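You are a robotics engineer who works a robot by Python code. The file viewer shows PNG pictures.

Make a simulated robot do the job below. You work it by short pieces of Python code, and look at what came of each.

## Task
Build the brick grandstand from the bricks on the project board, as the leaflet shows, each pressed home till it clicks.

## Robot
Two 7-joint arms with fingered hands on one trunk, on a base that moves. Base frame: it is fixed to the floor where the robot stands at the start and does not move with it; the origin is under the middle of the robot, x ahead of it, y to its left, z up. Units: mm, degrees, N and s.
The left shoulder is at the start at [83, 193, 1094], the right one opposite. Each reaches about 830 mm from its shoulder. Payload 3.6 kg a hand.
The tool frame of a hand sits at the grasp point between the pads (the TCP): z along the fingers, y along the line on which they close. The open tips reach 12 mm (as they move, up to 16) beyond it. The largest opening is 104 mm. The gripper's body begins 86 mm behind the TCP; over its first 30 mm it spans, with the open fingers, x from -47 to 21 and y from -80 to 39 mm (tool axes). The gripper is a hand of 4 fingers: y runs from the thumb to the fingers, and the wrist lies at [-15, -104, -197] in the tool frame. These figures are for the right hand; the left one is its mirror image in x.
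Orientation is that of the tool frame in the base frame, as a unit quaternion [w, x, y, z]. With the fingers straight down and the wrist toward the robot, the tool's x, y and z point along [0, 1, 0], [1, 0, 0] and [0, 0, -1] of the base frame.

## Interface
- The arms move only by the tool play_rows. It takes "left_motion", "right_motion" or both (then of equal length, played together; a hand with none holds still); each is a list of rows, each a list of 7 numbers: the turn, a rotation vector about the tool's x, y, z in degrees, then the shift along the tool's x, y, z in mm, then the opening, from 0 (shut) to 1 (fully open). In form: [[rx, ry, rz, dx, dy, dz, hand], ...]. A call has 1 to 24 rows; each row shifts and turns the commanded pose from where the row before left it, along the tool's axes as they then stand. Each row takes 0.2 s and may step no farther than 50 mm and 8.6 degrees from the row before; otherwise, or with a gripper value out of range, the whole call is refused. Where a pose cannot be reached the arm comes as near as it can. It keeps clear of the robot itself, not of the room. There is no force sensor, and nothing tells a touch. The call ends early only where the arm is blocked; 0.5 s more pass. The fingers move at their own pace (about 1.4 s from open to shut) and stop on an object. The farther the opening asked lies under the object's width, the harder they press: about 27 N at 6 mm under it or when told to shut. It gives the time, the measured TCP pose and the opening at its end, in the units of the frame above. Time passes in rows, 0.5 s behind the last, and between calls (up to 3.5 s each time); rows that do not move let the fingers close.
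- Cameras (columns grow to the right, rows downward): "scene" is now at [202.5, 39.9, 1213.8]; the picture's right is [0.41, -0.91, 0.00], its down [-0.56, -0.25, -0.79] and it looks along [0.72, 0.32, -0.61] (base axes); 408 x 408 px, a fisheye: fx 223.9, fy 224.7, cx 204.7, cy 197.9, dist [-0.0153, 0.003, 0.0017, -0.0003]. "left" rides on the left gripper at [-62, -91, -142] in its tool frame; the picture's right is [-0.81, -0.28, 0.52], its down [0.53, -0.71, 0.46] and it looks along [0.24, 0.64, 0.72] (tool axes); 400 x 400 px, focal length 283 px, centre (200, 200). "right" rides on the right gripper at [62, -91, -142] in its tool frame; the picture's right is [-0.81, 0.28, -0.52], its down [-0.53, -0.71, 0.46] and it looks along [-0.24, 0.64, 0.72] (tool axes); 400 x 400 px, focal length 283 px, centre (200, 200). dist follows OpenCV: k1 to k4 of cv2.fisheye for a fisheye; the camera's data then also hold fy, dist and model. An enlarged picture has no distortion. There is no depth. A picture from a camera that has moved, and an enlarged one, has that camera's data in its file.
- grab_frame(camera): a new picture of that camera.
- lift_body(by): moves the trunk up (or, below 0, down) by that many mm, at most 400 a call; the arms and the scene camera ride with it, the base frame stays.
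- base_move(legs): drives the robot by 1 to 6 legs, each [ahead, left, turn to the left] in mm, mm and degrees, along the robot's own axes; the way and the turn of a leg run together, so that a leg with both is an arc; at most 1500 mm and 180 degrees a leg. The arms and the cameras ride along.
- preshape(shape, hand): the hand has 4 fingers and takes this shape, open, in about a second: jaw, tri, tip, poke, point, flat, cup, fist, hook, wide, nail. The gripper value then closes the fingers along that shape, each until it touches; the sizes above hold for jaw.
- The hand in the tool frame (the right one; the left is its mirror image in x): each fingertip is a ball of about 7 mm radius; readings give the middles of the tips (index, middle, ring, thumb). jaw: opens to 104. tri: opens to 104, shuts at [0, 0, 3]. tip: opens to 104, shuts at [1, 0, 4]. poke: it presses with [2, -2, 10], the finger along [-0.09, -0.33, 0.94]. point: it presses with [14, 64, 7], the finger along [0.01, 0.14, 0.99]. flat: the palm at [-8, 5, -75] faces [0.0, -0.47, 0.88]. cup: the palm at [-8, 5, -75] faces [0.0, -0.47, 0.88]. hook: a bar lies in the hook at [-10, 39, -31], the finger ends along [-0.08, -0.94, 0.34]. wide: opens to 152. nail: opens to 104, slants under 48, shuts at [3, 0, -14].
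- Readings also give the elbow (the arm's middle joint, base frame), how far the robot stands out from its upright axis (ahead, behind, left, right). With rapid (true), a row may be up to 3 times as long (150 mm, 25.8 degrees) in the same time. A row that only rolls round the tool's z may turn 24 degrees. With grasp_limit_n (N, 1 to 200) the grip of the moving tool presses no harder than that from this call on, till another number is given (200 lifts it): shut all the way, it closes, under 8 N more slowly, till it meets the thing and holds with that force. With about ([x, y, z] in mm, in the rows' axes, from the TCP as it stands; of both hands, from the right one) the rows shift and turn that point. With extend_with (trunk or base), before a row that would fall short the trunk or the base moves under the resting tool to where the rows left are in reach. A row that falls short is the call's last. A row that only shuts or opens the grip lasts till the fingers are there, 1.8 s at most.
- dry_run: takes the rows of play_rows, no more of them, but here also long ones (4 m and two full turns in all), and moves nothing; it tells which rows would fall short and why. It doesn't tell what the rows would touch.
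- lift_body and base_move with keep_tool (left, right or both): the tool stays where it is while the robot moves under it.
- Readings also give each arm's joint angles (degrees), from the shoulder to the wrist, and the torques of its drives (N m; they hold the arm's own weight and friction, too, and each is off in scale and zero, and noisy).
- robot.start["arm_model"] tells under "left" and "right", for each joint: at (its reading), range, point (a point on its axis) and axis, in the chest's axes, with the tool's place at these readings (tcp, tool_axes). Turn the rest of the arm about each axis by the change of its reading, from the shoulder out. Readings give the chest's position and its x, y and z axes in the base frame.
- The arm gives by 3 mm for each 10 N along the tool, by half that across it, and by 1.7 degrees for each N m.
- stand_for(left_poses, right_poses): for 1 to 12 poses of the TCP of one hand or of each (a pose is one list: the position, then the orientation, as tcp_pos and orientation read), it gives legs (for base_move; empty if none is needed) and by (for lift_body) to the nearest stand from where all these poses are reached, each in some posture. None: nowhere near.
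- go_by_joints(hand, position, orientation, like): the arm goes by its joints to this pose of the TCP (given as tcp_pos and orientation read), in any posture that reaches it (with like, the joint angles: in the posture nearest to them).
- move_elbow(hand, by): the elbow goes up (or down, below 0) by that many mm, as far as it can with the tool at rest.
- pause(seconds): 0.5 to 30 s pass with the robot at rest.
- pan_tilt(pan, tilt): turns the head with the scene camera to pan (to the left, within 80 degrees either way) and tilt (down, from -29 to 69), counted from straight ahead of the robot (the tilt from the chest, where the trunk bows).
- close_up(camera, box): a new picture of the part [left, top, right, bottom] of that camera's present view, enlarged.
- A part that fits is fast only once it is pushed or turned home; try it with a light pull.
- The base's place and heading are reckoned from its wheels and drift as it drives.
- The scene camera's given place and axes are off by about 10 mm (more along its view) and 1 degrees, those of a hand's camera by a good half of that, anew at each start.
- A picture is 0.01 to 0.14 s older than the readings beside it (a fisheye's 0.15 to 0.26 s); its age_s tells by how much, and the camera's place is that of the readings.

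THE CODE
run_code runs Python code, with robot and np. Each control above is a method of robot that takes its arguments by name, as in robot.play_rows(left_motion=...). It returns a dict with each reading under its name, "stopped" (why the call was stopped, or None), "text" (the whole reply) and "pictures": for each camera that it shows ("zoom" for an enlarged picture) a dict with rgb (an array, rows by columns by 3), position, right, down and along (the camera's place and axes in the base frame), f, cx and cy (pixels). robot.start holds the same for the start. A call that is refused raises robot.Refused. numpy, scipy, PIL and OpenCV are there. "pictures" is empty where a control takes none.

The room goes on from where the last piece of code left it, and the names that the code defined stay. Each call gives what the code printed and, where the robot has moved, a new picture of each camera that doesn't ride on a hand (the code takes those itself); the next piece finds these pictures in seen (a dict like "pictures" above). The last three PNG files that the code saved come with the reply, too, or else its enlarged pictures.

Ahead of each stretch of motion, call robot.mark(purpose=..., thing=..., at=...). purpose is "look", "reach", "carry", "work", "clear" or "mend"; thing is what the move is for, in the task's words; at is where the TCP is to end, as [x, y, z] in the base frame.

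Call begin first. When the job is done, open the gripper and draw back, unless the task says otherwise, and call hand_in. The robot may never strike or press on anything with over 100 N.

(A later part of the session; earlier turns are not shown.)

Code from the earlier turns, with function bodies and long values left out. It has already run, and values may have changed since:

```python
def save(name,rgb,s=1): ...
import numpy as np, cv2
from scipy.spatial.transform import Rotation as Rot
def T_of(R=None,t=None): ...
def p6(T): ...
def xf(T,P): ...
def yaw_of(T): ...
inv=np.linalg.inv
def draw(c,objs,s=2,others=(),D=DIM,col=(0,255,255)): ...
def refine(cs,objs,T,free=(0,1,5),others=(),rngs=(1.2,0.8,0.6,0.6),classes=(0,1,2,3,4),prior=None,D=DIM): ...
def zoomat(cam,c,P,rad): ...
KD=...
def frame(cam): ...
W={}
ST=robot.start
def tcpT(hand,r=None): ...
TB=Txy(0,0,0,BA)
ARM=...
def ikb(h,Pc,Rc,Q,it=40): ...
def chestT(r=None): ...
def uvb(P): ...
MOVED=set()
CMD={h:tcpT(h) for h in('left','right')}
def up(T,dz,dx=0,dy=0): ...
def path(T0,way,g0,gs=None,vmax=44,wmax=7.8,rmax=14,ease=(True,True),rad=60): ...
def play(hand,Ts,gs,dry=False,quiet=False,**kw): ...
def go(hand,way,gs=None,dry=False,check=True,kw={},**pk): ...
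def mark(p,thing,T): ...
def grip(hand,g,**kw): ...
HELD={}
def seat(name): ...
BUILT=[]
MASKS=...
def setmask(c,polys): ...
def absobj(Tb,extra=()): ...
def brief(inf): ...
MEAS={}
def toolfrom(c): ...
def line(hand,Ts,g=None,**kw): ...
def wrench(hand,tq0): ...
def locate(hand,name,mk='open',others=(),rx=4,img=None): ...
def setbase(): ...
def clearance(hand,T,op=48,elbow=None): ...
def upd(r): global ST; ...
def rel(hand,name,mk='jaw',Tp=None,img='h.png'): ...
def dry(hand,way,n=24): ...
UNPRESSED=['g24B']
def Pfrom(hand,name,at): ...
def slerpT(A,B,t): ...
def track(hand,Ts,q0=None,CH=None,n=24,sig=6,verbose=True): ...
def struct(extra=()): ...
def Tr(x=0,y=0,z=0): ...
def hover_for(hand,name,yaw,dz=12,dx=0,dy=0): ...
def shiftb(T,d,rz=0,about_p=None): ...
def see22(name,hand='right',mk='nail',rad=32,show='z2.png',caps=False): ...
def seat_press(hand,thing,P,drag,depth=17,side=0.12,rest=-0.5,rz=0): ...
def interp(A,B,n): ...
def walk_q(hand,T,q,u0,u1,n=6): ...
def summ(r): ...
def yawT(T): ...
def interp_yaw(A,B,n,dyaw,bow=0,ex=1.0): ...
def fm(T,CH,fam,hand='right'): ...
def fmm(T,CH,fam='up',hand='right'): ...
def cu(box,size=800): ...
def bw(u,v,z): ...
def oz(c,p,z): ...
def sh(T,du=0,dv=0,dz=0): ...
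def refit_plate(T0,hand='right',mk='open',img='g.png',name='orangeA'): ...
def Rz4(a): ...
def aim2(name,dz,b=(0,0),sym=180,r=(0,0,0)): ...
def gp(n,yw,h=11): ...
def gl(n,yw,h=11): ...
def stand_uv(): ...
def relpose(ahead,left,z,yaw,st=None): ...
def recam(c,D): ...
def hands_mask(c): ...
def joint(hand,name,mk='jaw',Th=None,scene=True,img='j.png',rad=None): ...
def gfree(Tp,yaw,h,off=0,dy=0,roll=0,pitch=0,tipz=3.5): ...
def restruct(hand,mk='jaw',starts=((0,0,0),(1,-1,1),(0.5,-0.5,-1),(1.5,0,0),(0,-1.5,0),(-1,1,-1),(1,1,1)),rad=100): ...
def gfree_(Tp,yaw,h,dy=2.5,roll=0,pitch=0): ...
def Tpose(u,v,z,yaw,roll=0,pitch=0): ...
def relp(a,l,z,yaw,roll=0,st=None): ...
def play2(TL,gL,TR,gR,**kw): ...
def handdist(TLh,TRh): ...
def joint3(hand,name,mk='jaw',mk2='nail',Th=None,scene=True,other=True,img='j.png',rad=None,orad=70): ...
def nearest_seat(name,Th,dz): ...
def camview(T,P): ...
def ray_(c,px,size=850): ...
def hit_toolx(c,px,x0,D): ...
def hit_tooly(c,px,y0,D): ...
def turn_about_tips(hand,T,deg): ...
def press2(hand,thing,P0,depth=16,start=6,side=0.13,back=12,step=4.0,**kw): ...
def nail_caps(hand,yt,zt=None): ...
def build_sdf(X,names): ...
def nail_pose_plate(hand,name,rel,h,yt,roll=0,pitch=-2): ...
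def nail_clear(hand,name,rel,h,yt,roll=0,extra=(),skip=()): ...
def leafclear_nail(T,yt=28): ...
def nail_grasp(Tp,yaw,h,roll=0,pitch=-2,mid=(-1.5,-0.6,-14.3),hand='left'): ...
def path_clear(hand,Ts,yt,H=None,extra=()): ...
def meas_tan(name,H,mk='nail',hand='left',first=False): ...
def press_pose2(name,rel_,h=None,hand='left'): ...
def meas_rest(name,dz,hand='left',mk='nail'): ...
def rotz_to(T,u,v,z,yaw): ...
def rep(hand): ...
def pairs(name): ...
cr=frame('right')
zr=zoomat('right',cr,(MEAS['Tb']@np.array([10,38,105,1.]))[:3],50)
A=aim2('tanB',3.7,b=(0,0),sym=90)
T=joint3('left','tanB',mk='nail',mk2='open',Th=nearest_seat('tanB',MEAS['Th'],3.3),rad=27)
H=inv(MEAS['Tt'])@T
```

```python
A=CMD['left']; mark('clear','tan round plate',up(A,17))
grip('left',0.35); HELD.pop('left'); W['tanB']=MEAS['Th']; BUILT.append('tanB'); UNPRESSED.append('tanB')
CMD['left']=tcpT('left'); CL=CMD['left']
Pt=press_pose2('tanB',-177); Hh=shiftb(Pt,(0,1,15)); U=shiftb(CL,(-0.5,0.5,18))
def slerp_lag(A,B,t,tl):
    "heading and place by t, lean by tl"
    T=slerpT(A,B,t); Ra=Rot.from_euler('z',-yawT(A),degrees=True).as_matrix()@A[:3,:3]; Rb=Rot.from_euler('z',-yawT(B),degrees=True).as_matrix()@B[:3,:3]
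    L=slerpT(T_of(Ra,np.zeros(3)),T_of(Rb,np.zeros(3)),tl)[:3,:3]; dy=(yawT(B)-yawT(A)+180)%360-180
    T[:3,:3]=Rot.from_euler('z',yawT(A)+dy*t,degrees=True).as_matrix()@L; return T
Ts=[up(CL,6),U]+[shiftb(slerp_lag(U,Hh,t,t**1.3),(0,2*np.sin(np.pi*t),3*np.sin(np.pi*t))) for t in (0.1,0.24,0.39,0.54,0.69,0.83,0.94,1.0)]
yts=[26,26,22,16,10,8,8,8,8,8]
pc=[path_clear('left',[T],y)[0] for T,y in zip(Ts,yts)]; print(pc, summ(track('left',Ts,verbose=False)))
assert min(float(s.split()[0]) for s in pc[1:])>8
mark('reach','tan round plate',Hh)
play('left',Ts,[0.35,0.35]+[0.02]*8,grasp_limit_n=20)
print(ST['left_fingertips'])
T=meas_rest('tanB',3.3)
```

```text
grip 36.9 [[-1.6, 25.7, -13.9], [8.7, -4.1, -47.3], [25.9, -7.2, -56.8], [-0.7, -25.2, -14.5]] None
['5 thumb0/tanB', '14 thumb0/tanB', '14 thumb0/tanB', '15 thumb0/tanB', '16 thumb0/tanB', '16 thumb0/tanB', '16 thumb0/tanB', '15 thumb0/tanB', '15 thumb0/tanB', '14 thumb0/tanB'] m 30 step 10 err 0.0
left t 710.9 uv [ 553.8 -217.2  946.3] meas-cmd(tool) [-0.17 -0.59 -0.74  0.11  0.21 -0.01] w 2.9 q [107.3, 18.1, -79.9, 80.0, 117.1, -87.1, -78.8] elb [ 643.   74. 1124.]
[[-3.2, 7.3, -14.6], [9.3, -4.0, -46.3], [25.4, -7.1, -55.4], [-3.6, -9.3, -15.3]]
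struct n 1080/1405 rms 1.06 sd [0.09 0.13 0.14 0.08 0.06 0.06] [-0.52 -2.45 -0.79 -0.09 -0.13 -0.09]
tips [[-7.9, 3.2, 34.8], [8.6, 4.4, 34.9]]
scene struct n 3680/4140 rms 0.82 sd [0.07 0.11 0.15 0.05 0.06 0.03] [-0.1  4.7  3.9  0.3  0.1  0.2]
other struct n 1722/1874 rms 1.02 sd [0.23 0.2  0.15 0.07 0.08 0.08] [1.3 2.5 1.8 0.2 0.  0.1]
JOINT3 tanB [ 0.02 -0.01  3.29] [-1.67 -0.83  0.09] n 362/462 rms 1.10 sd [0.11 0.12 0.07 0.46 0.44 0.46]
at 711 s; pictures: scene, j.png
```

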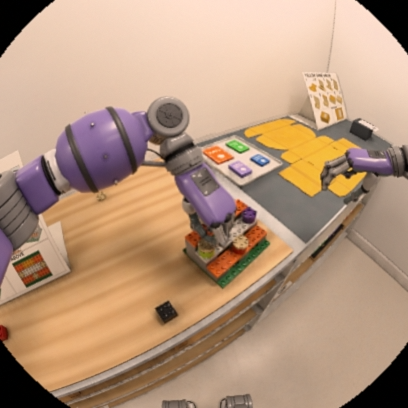

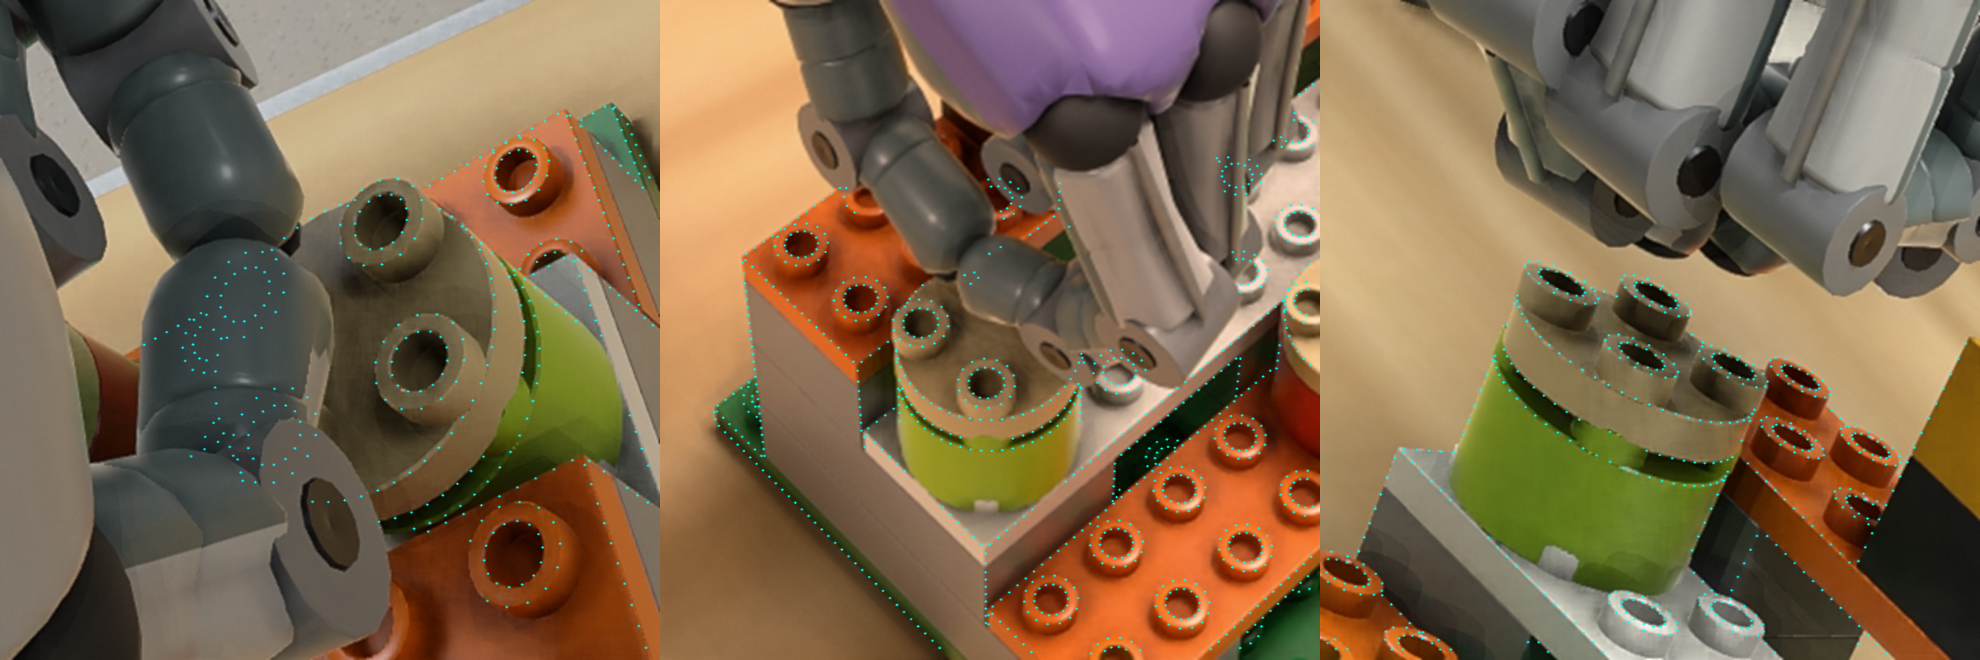

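```python
P=Pfrom('left','tanB',(0,0))
press2('left','tan round plate',P,depth=15,start=6.5,back=14,grasp_limit_n=1)
UNPRESSED.remove('tanB')
T=meas_rest('tanB',0.3)
```

```text
left t 712.5 uv [ 553.5 -221.5  929.7] meas-cmd(tool) [  0.26   2.3  -15.45  -0.22   0.54  -0.  ] w 7.4 q [105.3, 17.2, -80.0, 78.1, 115.6, -86.3, -80.7] elb [ 639.   72. 1113.]
force(tool) [ -7.6   7.9 -29.3] tips [[-5.5, 8.3, -15.8], [-3.7, -8.3, -18.3]] None
struct n 1060/1388 rms 1.07 sd [0.08 0.13 0.14 0.07 0.06 0.06] [-1.05 -1.59 -0.24 -0.11 -0.08  0.07]
tips [[-11.3, 0.6, 30.8], [7.3, -0.3, 32.7]]
scene struct n 2047/4224 rms 1.20 sd [0.12 0.2  0.26 0.08 0.09 0.05] [ 2.1  4.2  2.7  0.5 -1.6  1.2]
other struct n 1710/1867 rms 1.02 sd [0.22 0.19 0.15 0.06 0.08 0.08] [ 1.4  2.8  2.4  0.3 -0.  -0. ]
JOINT3 tanB [ 0.05 -0.02  0.13] [-0.11 -0.05  0.42] n 266/410 rms 1.17 sd [0.11 0.14 0.07 0.48 0.43 0.48]
at 714 s; pictures: scene, p.png, j.png
```

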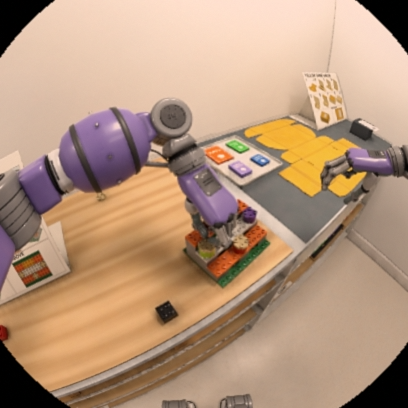

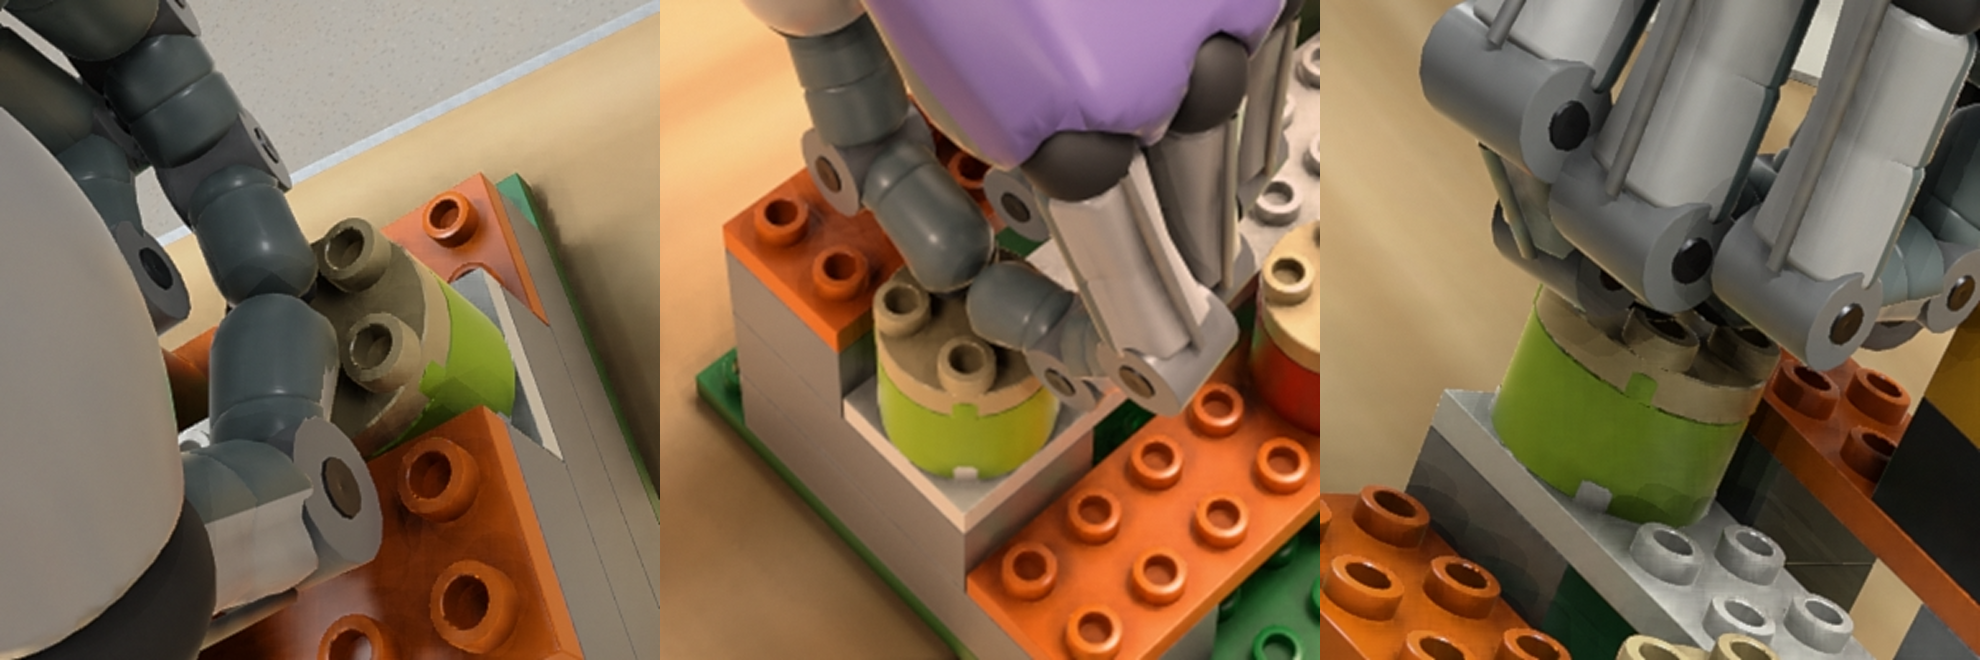

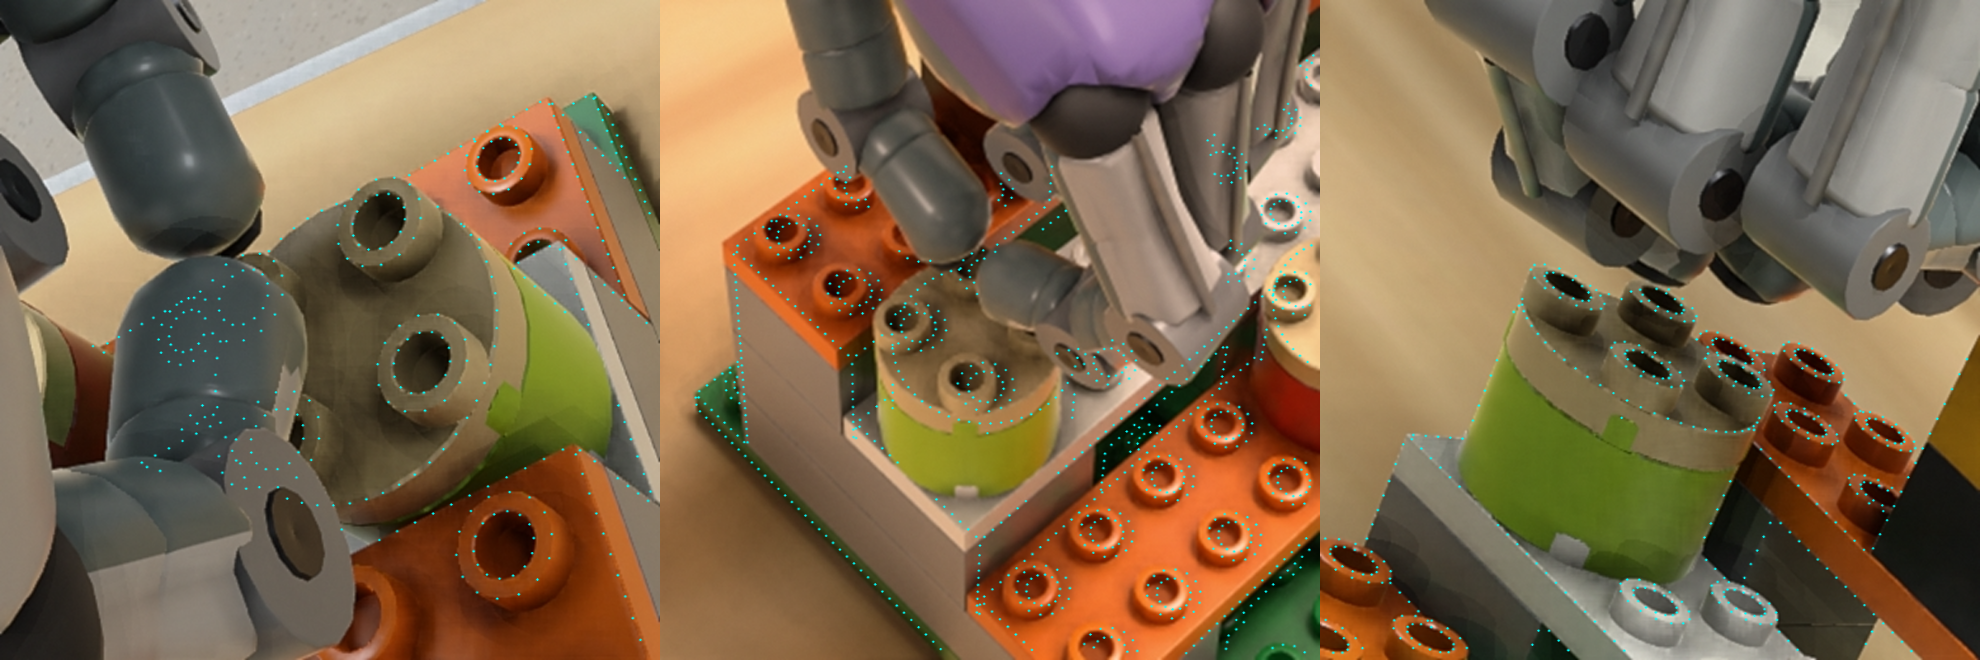

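```python
W['tanB']=W['base']@seat('tanB'); CMD['left']=tcpT('left'); CL=CMD['left']
def family(T,hand='left',n=150):
    CH=chestT(); Tc=inv(CH)@T; rs=np.random.RandomState(1); rg=ARM[hand]['rg']
    sd=np.clip(np.array([100,25,-70,65,40,-70,40.])+rs.randn(n,7)*np.array([30,15,40,15,30,15,40]),rg[:,0],rg[:,1])
    Q,e,Pp=ikb(hand,Tc[:3,3],Tc[:3,:3],sd); mg=np.minimum(Q-rg[:,0],rg[:,1]-Q).min(1); el=xf(CH,Pp[:,3]); ok=np.where((e<1.5)&(mg>3)&(Q[:,5]<0))[0]
    out=[]
    for z in (960,1000,1040,1080,1120,1160):
        if not len(ok): break
        j=ok[np.abs(uvb(el[ok])[:,2]-z).argmin()]
        out.append((uvb(el[j])[0].round().astype(int).tolist(),int(mg[j]),clearance(hand,T,op=42,elbow=el[j])['panel'][0]))
    return out
for yw,roll in ((-29,0),(-29,10),(-29,17),(61,0),(61,-10)):
    G=nail_grasp(W['tanC'],yw,8.2,roll); print(yw,roll,family(G),clearance('left',G,op=42)['wall'])
```

```text
-29 0 [([585, 117, 971], 37, 0), ([613, 169, 1001], 49, -12), ([633, 195, 1040], 56, -16), ([647, 205, 1080], 63, -15), ([656, 203, 1119], 53, -11), ([662, 189, 1161], 29, -5)] (49, 'ring')
-29 10 [([584, 115, 971], 37, 21), ([613, 159, 1003], 46, 9), ([634, 182, 1040], 51, 5), ([648, 190, 1080], 57, 5), ([658, 188, 1120], 51, 8), ([663, 174, 1161], 30, 15)] (51, 'ring')
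-29 17 [([584, 112, 972], 37, 33), ([608, 145, 997], 43, 23), ([634, 171, 1040], 47, 18), ([649, 178, 1080], 52, 19), ([659, 175, 1120], 50, 23), ([663, 161, 1160], 30, 30)] (53, 'ring')
61 0 [] (70, 'finger')
61 -10 [([586, 8, 1042], 20, 110), ([586, 8, 1042], 20, 110), ([586, 8, 1042], 20, 110), ([625, 49, 1080], 22, 87), ([634, 46, 1119], 30, 94), ([628, 25, 1150], 5, 109)] (73, 'finger')
at 714 s; pictures: none, as the robot has not moved
```

```python
yc=yaw_of(inv(TB)@W['tanC'])-45
G=nail_grasp(W['tanC'],yc,8.2,18); Hv=sh(G,-8,-22,32)
way=[shiftb(CL,(0,8,42)),Tpose(680,-190,1000,-110,8),Tpose(820,-150,960,-50,16),Hv]
Ts,gs=path(CL,way,0.02,None); r=track('left',Ts+[G],verbose=False); print(len(Ts),summ(r),r[-1][4].round())
cl=[clearance('left',T,op=42,elbow=bw(*o[4]))['panel'][0] for T,o in zip(Ts+[G],r)]; print(cl)
pc=path_clear('left',Ts[:8],10); print(pc)
assert min(cl[:-1])>28 and min(float(s.split()[0]) for s in pc)>9
mark('reach','tan round plate',G)
go('left',way,[0.02,0.2,0.38,0.38],kw=dict(grasp_limit_n=20))
el=np.array(ST['left_elbow']); print(clearance('left',tcpT('left'),op=42,elbow=el),clearance('left',G,op=42,elbow=el+TB[:3,:3]@[2,14,-15]))
T=locate('left','tanC',mk='open',rx=8,img='l.png')
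cr=frame('right'); zr=zoomat('right',cr,bw(800,40,1020),210)
save('a.png',cv2.resize(zr['rgb'],(850,850),interpolation=cv2.INTER_CUBIC))
```

```text
23 m 29 step 12 err 0.0 [ 648.  176. 1075.]
[136, 144, 142, 140, 141, 140, 141, 143, 145, 148, 147, 144, 141, 135, 130, 124, 117, 110, 91, 68, 53, 45, 42, 20]
['26 thumb0/yellow', '42 thumb0/yellow', '45 index0/yellow', '46 ring1/yellow', '46 index0/yellow', '46 index0/yellow', '48 index0/yellow', '53 index0/yellow']
23 rows: every row is in reach
left t 719.0 uv [ 913.  -101.7  885.6] meas-cmd(tool) [ 0.04 -0.98  0.16 -0.13  0.11  0.01] w 39.2 q [109.5, 35.0, -93.7, 71.5, 45.0, -62.0, 46.5] elb [ 660.  166. 1128.]
{'panel': (46, 'forearm'), 'strut': (102, 'forearm'), 'wall': (63, 'ring')} {'panel': (22, 'forearm'), 'strut': (76, 'forearm'), 'wall': (54, 'ring')}
tanC vs map [-3.41  2.14  0.35  0.    0.    0.09] score 0.49 n 97/104 rms 0.62 sd [1.25 0.12 1.11 0.87]
at 719 s; pictures: scene, l.png, a.png
```

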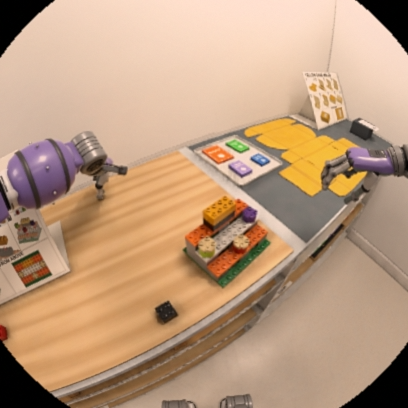

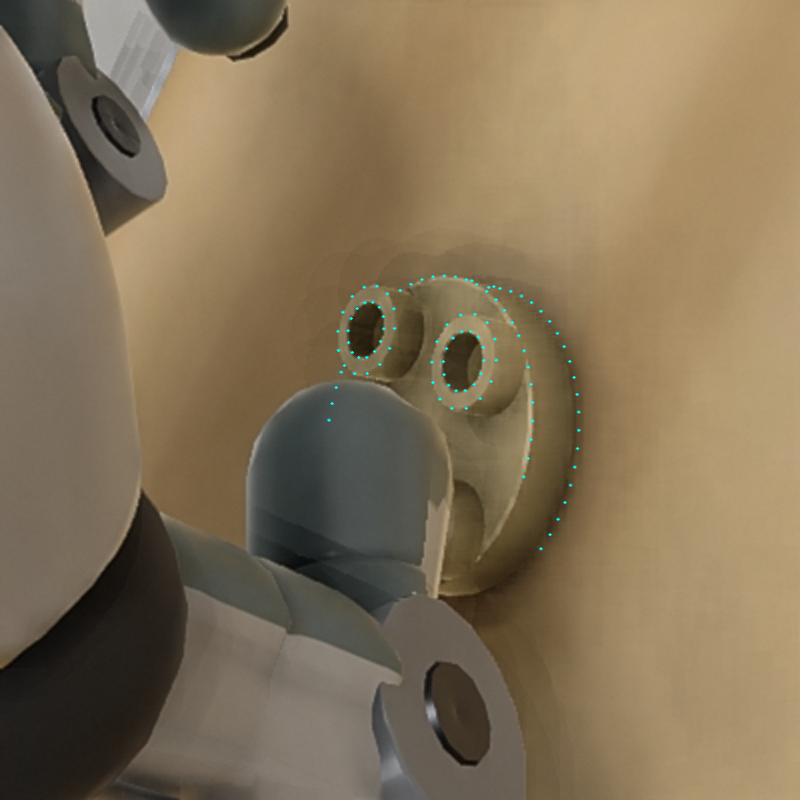

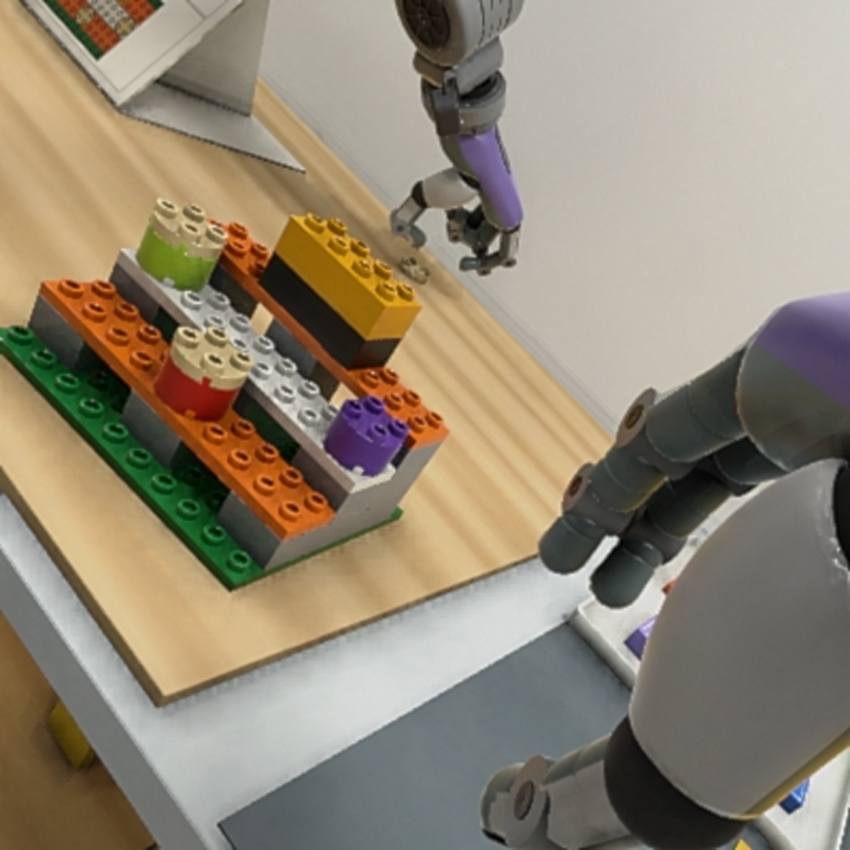

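```python
s_before=frame('scene')['rgb'].copy()
W['tanC']=T; yc=yaw_of(inv(TB)@W['tanC'])-45
G=nail_grasp(W['tanC'],yc,8.4,18)
mark('reach','tan round plate',G)
tq0=np.array(ST['left_joint torques'],float)
go('left',[up(G,17),up(G,7),G],[0.38,0.38,0.38],vmax=11,rad=8,check=False)
print(wrench('left',tq0)[0].round(1),clearance('left',tcpT('left'),op=42,elbow=np.array(ST['left_elbow'])))
Th,H=rel('left','tanC',mk='open',Tp=W['tanC'])
```

```text
left t 720.6 uv [920.1 -78.  853.8] meas-cmd(tool) [ 1.76  1.34  1.16 -0.03 -0.08  0.19] w 39.2 q [106.0, 37.2, -93.8, 70.9, 42.7, -58.2, 46.9] elb [ 657.  180. 1115.]
[ 0.5  0.4 -1.3] {'panel': (23, 'forearm'), 'strut': (78, 'forearm'), 'wall': (55, 'ring')}
tanC n 143/151 rms 0.71 sd [1.03 0.16 0.7  0.76 0.71 0.75] uv [913.7 -82.2 858.3] tilt [ 0.41  0.31 15.91] 
 tips in piece [[19.4, -20.5, 10.6], [-3.2, 3.2, 43.8], [-18.2, 18.2, 10.2]] w 39.2 tips [[-2.1, 27.0, -14.1], [9.0, -4.3, -46.8], [-1.2, -26.9, -15.8]] tq [14.12, 0.48, 4.79, 0.4, -0.76, 0.29, 0.19]
at 721 s; pictures: scene, h.png
```

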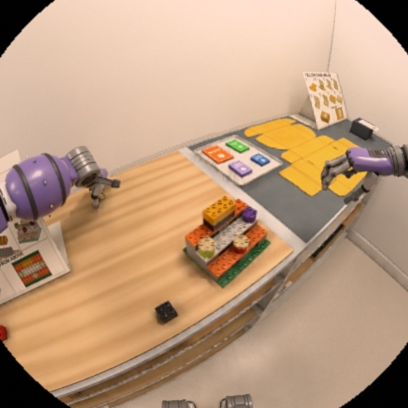

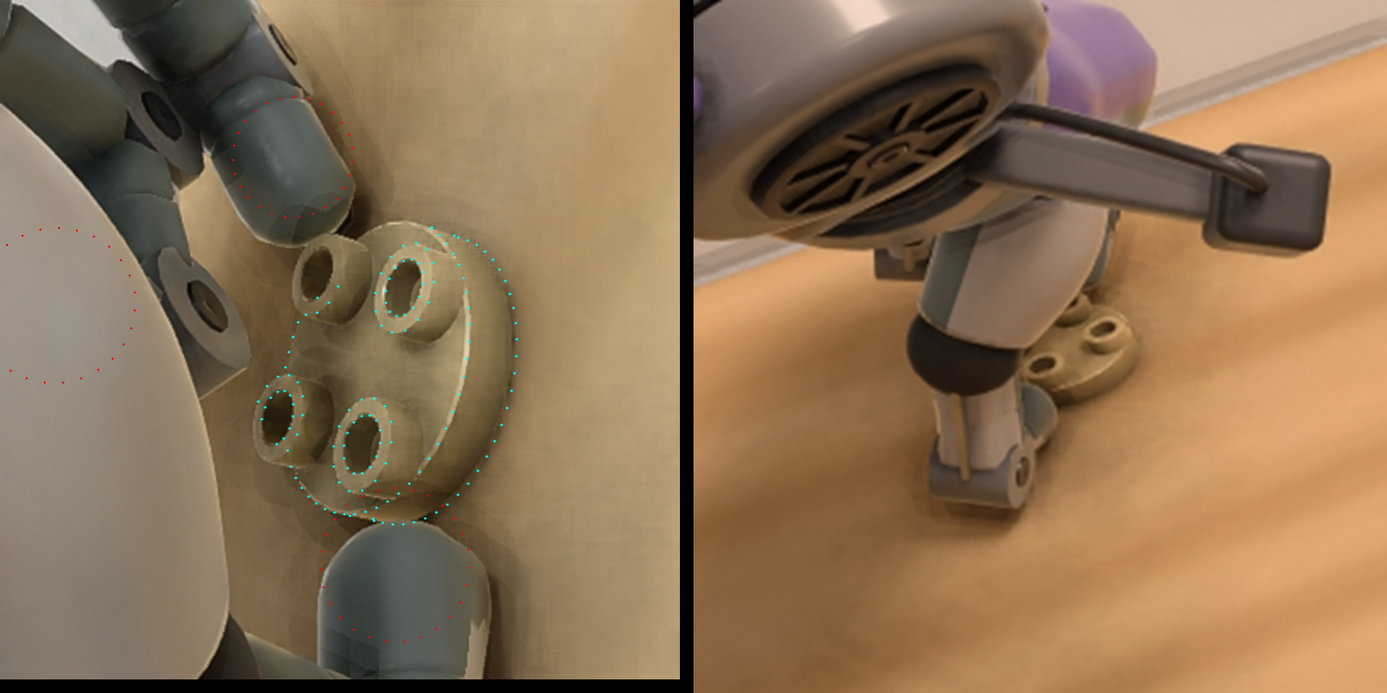

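```python
C=CMD['left']; G2=up(C,-2.4)
line('left',[G2],quiet=True); print(wrench('left',tq0)[0].round(1))
grip('left',0,grasp_limit_n=4)
upd(robot.pause(seconds=0.5)); print(ST['left_grip_width'],ST['left_fingertips'])
Th,H=rel('left','tanC','nail',Tp=Th,img='g.png'); HELD['left']=('tanC',H); MOVED.add('tanC')
tp=np.array(ST['left_fingertips']); sep=tp[0,1]-tp[3,1]; print(sep); assert 39<sep<46
C0=CMD['left']; mark('carry','tan round plate',up(C0,22))
line('left',[up(C0,z) for z in (1,2.2,4,8,14,22)])
Th,H=rel('left','tanC','nail',Tp=tcpT('left')@H); HELD['left']=('tanC',H)
```

```text
[ 1.2  1.1 -3.5]
grip 30.9 [[-1.4, 20.1, -13.7], [9.0, -4.3, -46.8], [25.3, -7.8, -54.6], [-0.9, -23.6, -14.7]] None
28.8 [[-1.4, 20.1, -13.7], [9.3, -3.9, -50.9], [25.2, -7.1, -57.8], [-0.7, -22.5, -15.1]]
tanC n 120/145 rms 0.68 sd [1.26 0.19 0.84 0.87 0.79 0.82] uv [910.6 -82.4 860. ] tilt [ 0.7   0.43 16.23] 
 tips in piece [[16.5, -16.8, 8.8], [-2.4, 0.9, 46.3], [-13.2, 13.8, 8.3]] w 28.8 tips [[-1.4, 20.1, -13.7], [9.3, -3.9, -50.9], [-0.7, -22.5, -15.1]] tq [13.05, 1.55, 4.24, 0.5, -0.16, 0.2, 0.05]
42.6
left t 724.1 uv [919.9 -78.2 874.7] meas-cmd(tool) [ 1.84  1.25 -0.18  0.06 -0.07 -0.37] w 28.0 q [108.2, 37.9, -94.2, 72.5, 44.3, -60.0, 46.6] elb [ 656.  179. 1127.]
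tanC n 125/155 rms 0.86 sd [1.24 0.2  0.84 0.78 0.69 0.77] uv [913.7 -81.2 876.4] tilt [ 0.54  0.76 17.22] 
 tips in piece [[13.5, -17.4, 10.1], [-6.0, -0.7, 51.3], [-15.3, 14.3, 10.6]] w 28.0 tips [[-2.4, 20.2, -12.9], [8.3, -3.2, -54.0], [-0.7, -22.5, -15.1]] tq [14.5, 1.45, 4.98, 0.34, -0.69, 0.32, 0.06]
at 724 s; pictures: scene, g.png, h.png
```

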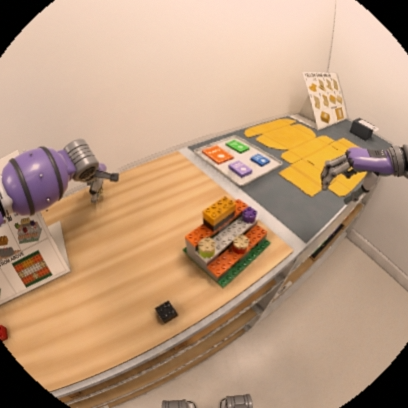

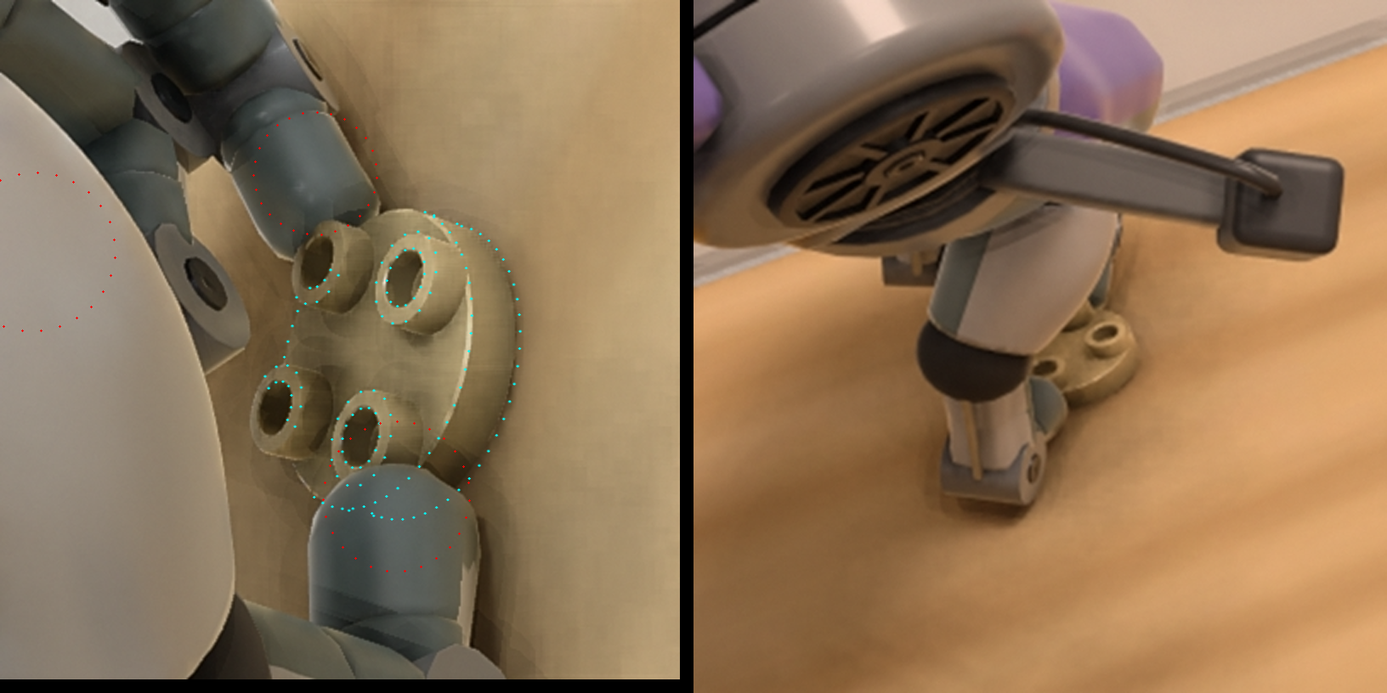

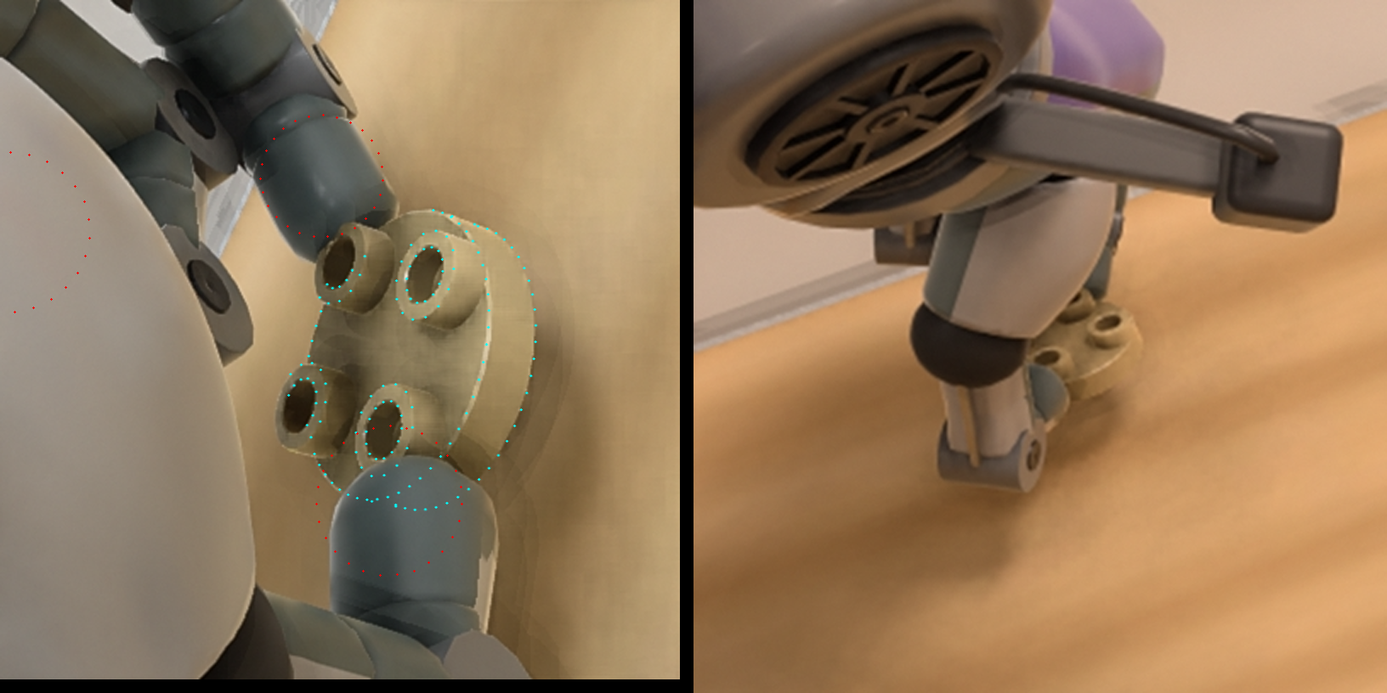

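```python
Ht=hover_for('left','tanC',-39,dz=19,dx=-2,dy=-4); print(yawT(Ht),uvb(Ht[:3,3]))
CL=CMD['left']
way=[rotz_to(CL,850,-170,905,-31),rotz_to(Ht,690,-330,985,-38),shiftb(Ht,(25,-14,36)),shiftb(Ht,(2,-3,12)),Ht]
Ts,gs=path(CL,way,0,None,vmax=28); r=track('left',Ts); print(len(Ts)); pc=path_clear('left',Ts[-12:],22,H); print(pc)
print([clearance('left',T,op=42,elbow=bw(*o[4]))['panel'][0] for T,o in zip(Ts,r)],[round(handdist(T,CMD['right'])) for T in Ts[-6:]])
Pl=hover_for('left','tanC',-39,dz=3.4); print(path_clear('left',[Pl],21),path_clear('left',[Pl],26))
dry('left',way+[Pl]);
```

```text
-40.159630333057386 [[ 570.36 -349.25  943.39]]
  m 52 step 1 err 0.0 [109.  37. -95.  74.  44. -61.  48.] [ 661.  178. 1127.]
  m 50 step 2 err 0.0 [111.  34. -97.  76.  44. -65.  52.] [ 662.  157. 1135.]
  m 45 step 3 err 0.0 [113.  29. -97.  78.  45. -70.  56.] [ 660.  129. 1143.]
  m 40 step 2 err 0.0 [114.  24. -96.  80.  45. -75.  58.] [ 656.  103. 1149.]
  m 35 step 3 err 0.0 [115.  19. -93.  80.  45. -80.  59.] [ 649.   75. 1152.]
  m 30 step 3 err 0.0 [114.  13. -90.  79.  44. -85.  59.] [ 637.   44. 1152.]
  m 29 step 3 err 0.0 [117.   6. -91.  77.  47. -86.  61.] [ 621.   11. 1168.]
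  m 22 step 3 err 0.0 [118.  -1. -90.  76.  46. -90.  63.] [ 602.  -18. 1169.]
  m 17 step 3 err 0.0 [117.  -6. -90.  77.  46. -93.  67.] [ 584.  -41. 1167.]
  m 15 step 2 err 0.0 [114.  -8. -90.  80.  43. -97.  71.] [ 574.  -50. 1148.]
  m 15 step 0 err 0.0 [112.  -8. -91.  81.  42. -97.  73.] [ 574.  -49. 1140.]
  m 15 step 0 err 0.0 [112.  -8. -91.  81.  42. -97.  73.] [ 574.  -49. 1140.]
  min margin 15, max step 3, max err 0.0
21
['96 thumb2/yellow p138', '83 thumb2/yellow p118', '69 thumb1/yellow p98', '55 thumb1/yellow p79', '38 thumb0/yellow p60', '26 thumb0/yellow p45', '24 thumb0/yellow p35', '26 thumb0/yellow p34', '31 thumb0/yellow p31', '31 thumb0/purple p26', '22 thumb0/purple p20', '18 thumb0/purple p15']
[38, 49, 67, 82, 97, 109, 121, 131, 138, 143, 151, 166, 178, 190, 203, 214, 224, 230, 227, 224, 222] [89, 78, 74, 78, 80, 81]
['3 thumb0/purple'] ['5 thumb0/purple']
every row is in reach
left fingertips at the last pose, as now bent (base frame): [[669.0, -157.0, 942.0], [644.0, -149.0, 983.0], [646.0, -136.0, 995.0], [629.0, -140.0, 942.0]]
at 724 s; pictures: scene
```

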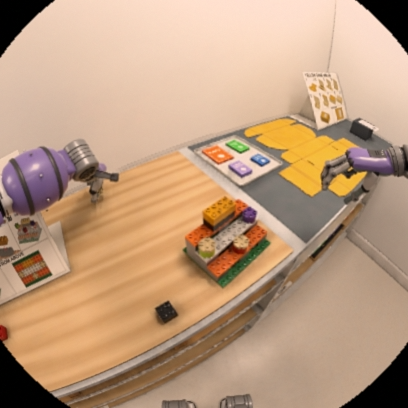

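```python
mark('carry','tan round plate',Ht)
go('left',way,None,vmax=28)
print(ST['left_fingertips'])
H=meas_tan('tanC',H,first=True)
pairs('tanC')
```

```text
21 rows: every row is in reach
left t 728.6 uv [ 571.7 -349.5  943.9] meas-cmd(tool) [ 0.78  1.15 -0.22  0.2  -0.04 -0.27] w 27.7 q [113.3, -7.9, -92.9, 81.2, 43.6, -95.6, 73.5] elb [ 577.  -49. 1148.]
[[-2.4, 20.2, -12.9], [8.3, -3.2, -54.0], [25.1, -5.6, -61.8], [-0.7, -22.5, -15.1]]
struct n 780/1347 rms 1.39 sd [0.29 0.34 0.17 0.29 0.22 0.28] [ 0.57  4.89 -0.42 -0.23  0.55 -0.24]
hand cam only [ 0.05  0.1  -0.1   0.88  0.09  1.04] n 124/155 rms 0.67 sd [1.05 0.18 0.7  0.75 0.63 0.77]
scene struct n 3944/5185 rms 0.77 sd [0.08 0.13 0.17 0.04 0.06 0.03] [ 0.8  0.3  4.1  0.3 -0.6  0.4]
other struct n 1366/1495 rms 0.98 sd [0.27 0.16 0.15 0.08 0.11 0.08] [ 0.5 -2.2  3.2  0.4 -0.5  0.2]
JOINT3 tanC [-5.08 -8.41 19.53] [1.07 0.27 1.4 ] n 233/408 rms 1.23 sd [0.38 0.14 0.22 0.61 0.46 0.64]
moved in hand [-1.25  0.14  0.75  0.75  0.77  0.8 ] tips in piece [[14.3, -17.6, 9.8], [-14.0, 14.5, 9.5]]
(0,) [-3.61 -8.43 18.57] [ 1.2 -0.4  1.7] n 129/156 rms 0.68 sd [1.05 0.17 0.68 0.74 0.62 0.73]
Traceback (most recent call last):
  File "code511", line 5, in <module>
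    pairs('tanC')
    ~~~~~^^^^^^^^
  File "code501", line 9, in pairs
    T_,i=refine([cs[k] for k in idx],KD[name],T,free=(0,1,2,3,4,5),others=MEAS['oth'],rngs=(1.5,1.0,0.8,0.6)); print(idx,*f(T_),brief(i))
         ~~~~~~^^^^^^^^^^^^^^^^^^^^^^^^^^^^^^^^^^^^^^^^^^^^^^^^^^^^^^^^^^^^^^^^^^^^^^^^^^^^^^^^^^^^^^^^^^^^^^
ValueError: need at least one array to concatenate
at 729 s; pictures: scene, j.png
```

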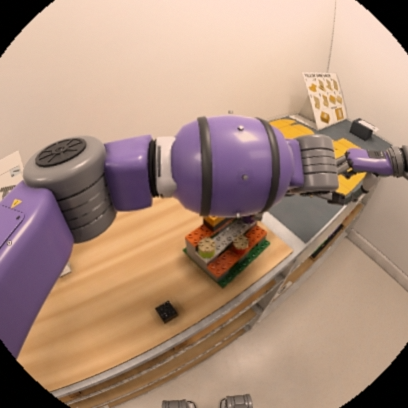

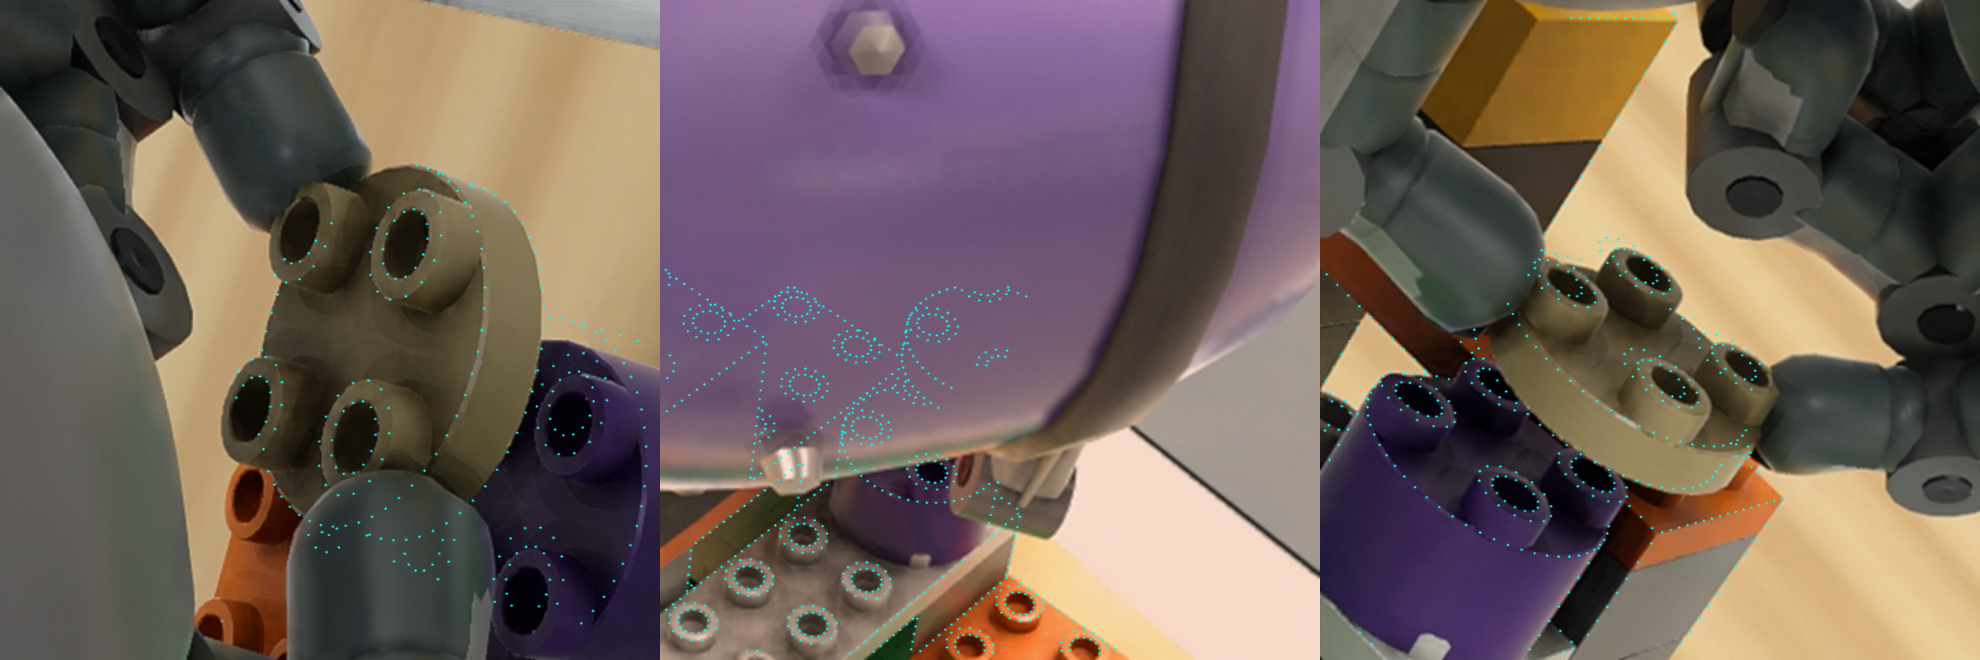

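```python
def meas2(name,H,hand='left',mk='nail',wide=False,Th=None,centre=(-8,-45,52),rad=70):
    c0=frame(hand); Tt=toolfrom(c0); MEAS.update(Tt=Tt,cmd=CMD[hand].copy()); Th0=Tt@H
    zb=setmask(zoomat(hand,c0,(W['base']@np.array([*centre,1.]))[:3],rad),MASKS[mk]); best=None
    g=(-6,-3,0,3,6) if wide else (-2.5,0,2.5)
    for s in [(a,b,0) for a in g for b in g]:
        T,i=refine([zb],struct(),W['base']@Tr(*s),free=(0,1,2),others=[(KD[name],Th0)] if name not in BUILT else [],rngs=(3,2,1.2))
        if best is None or i['n']>best[1]['n']: best=(T,i)
    Tb,i=refine([zb],struct(),best[0],free=(0,1,2,3,4,5),others=[(KD[name],Th0)] if name not in BUILT else [],rngs=(1.5,1.0,0.8,0.6))
    print('struct',brief(i),p6(inv(W['base'])@Tb)); MEAS['Tb']=Tb; MEAS['Th']=Th0; setbase(); MEAS.pop('Do',None)
    save('m.png',draw(zb,absobj(Tb),2))
    T=joint3(hand,name,mk=mk,mk2='open',Th=Th0 if Th is None else nearest_seat(name,Th0,Th),rad=27,scene=False)
    Hn=inv(Tt)@T; print('moved in hand',p6(inv(H)@Hn),'tips in piece',xf(inv(Hn),ST[hand+'_fingertips'])[[0,3]].round(1).tolist())
    if hand in HELD: HELD[hand]=(name,Hn)
    return Hn
H=meas2('tanC',H,wide=True)
```

```text
struct n 1047/1196 rms 0.91 sd [0.15 0.15 0.14 0.14 0.13 0.12] [ 0.38  2.24 -0.19  0.02  0.15  0.19]
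other struct n 1381/1511 rms 0.98 sd [0.26 0.16 0.15 0.07 0.11 0.08] [ 0.1 -4.4  3.4  0.1 -0.1  0. ]
JOINT3 tanC [ -4.66 -10.24  19.76] [0.64 0.4  1.41] n 276/318 rms 0.83 sd [0.27 0.12 0.15 0.46 0.37 0.54]
moved in hand [ 0.43 -0.02 -0.3  -0.19 -0.27  0.21] tips in piece [[13.9, -17.6, 10.0], [-14.3, 14.5, 9.9]]
at 729 s; pictures: m.png, j.png
```

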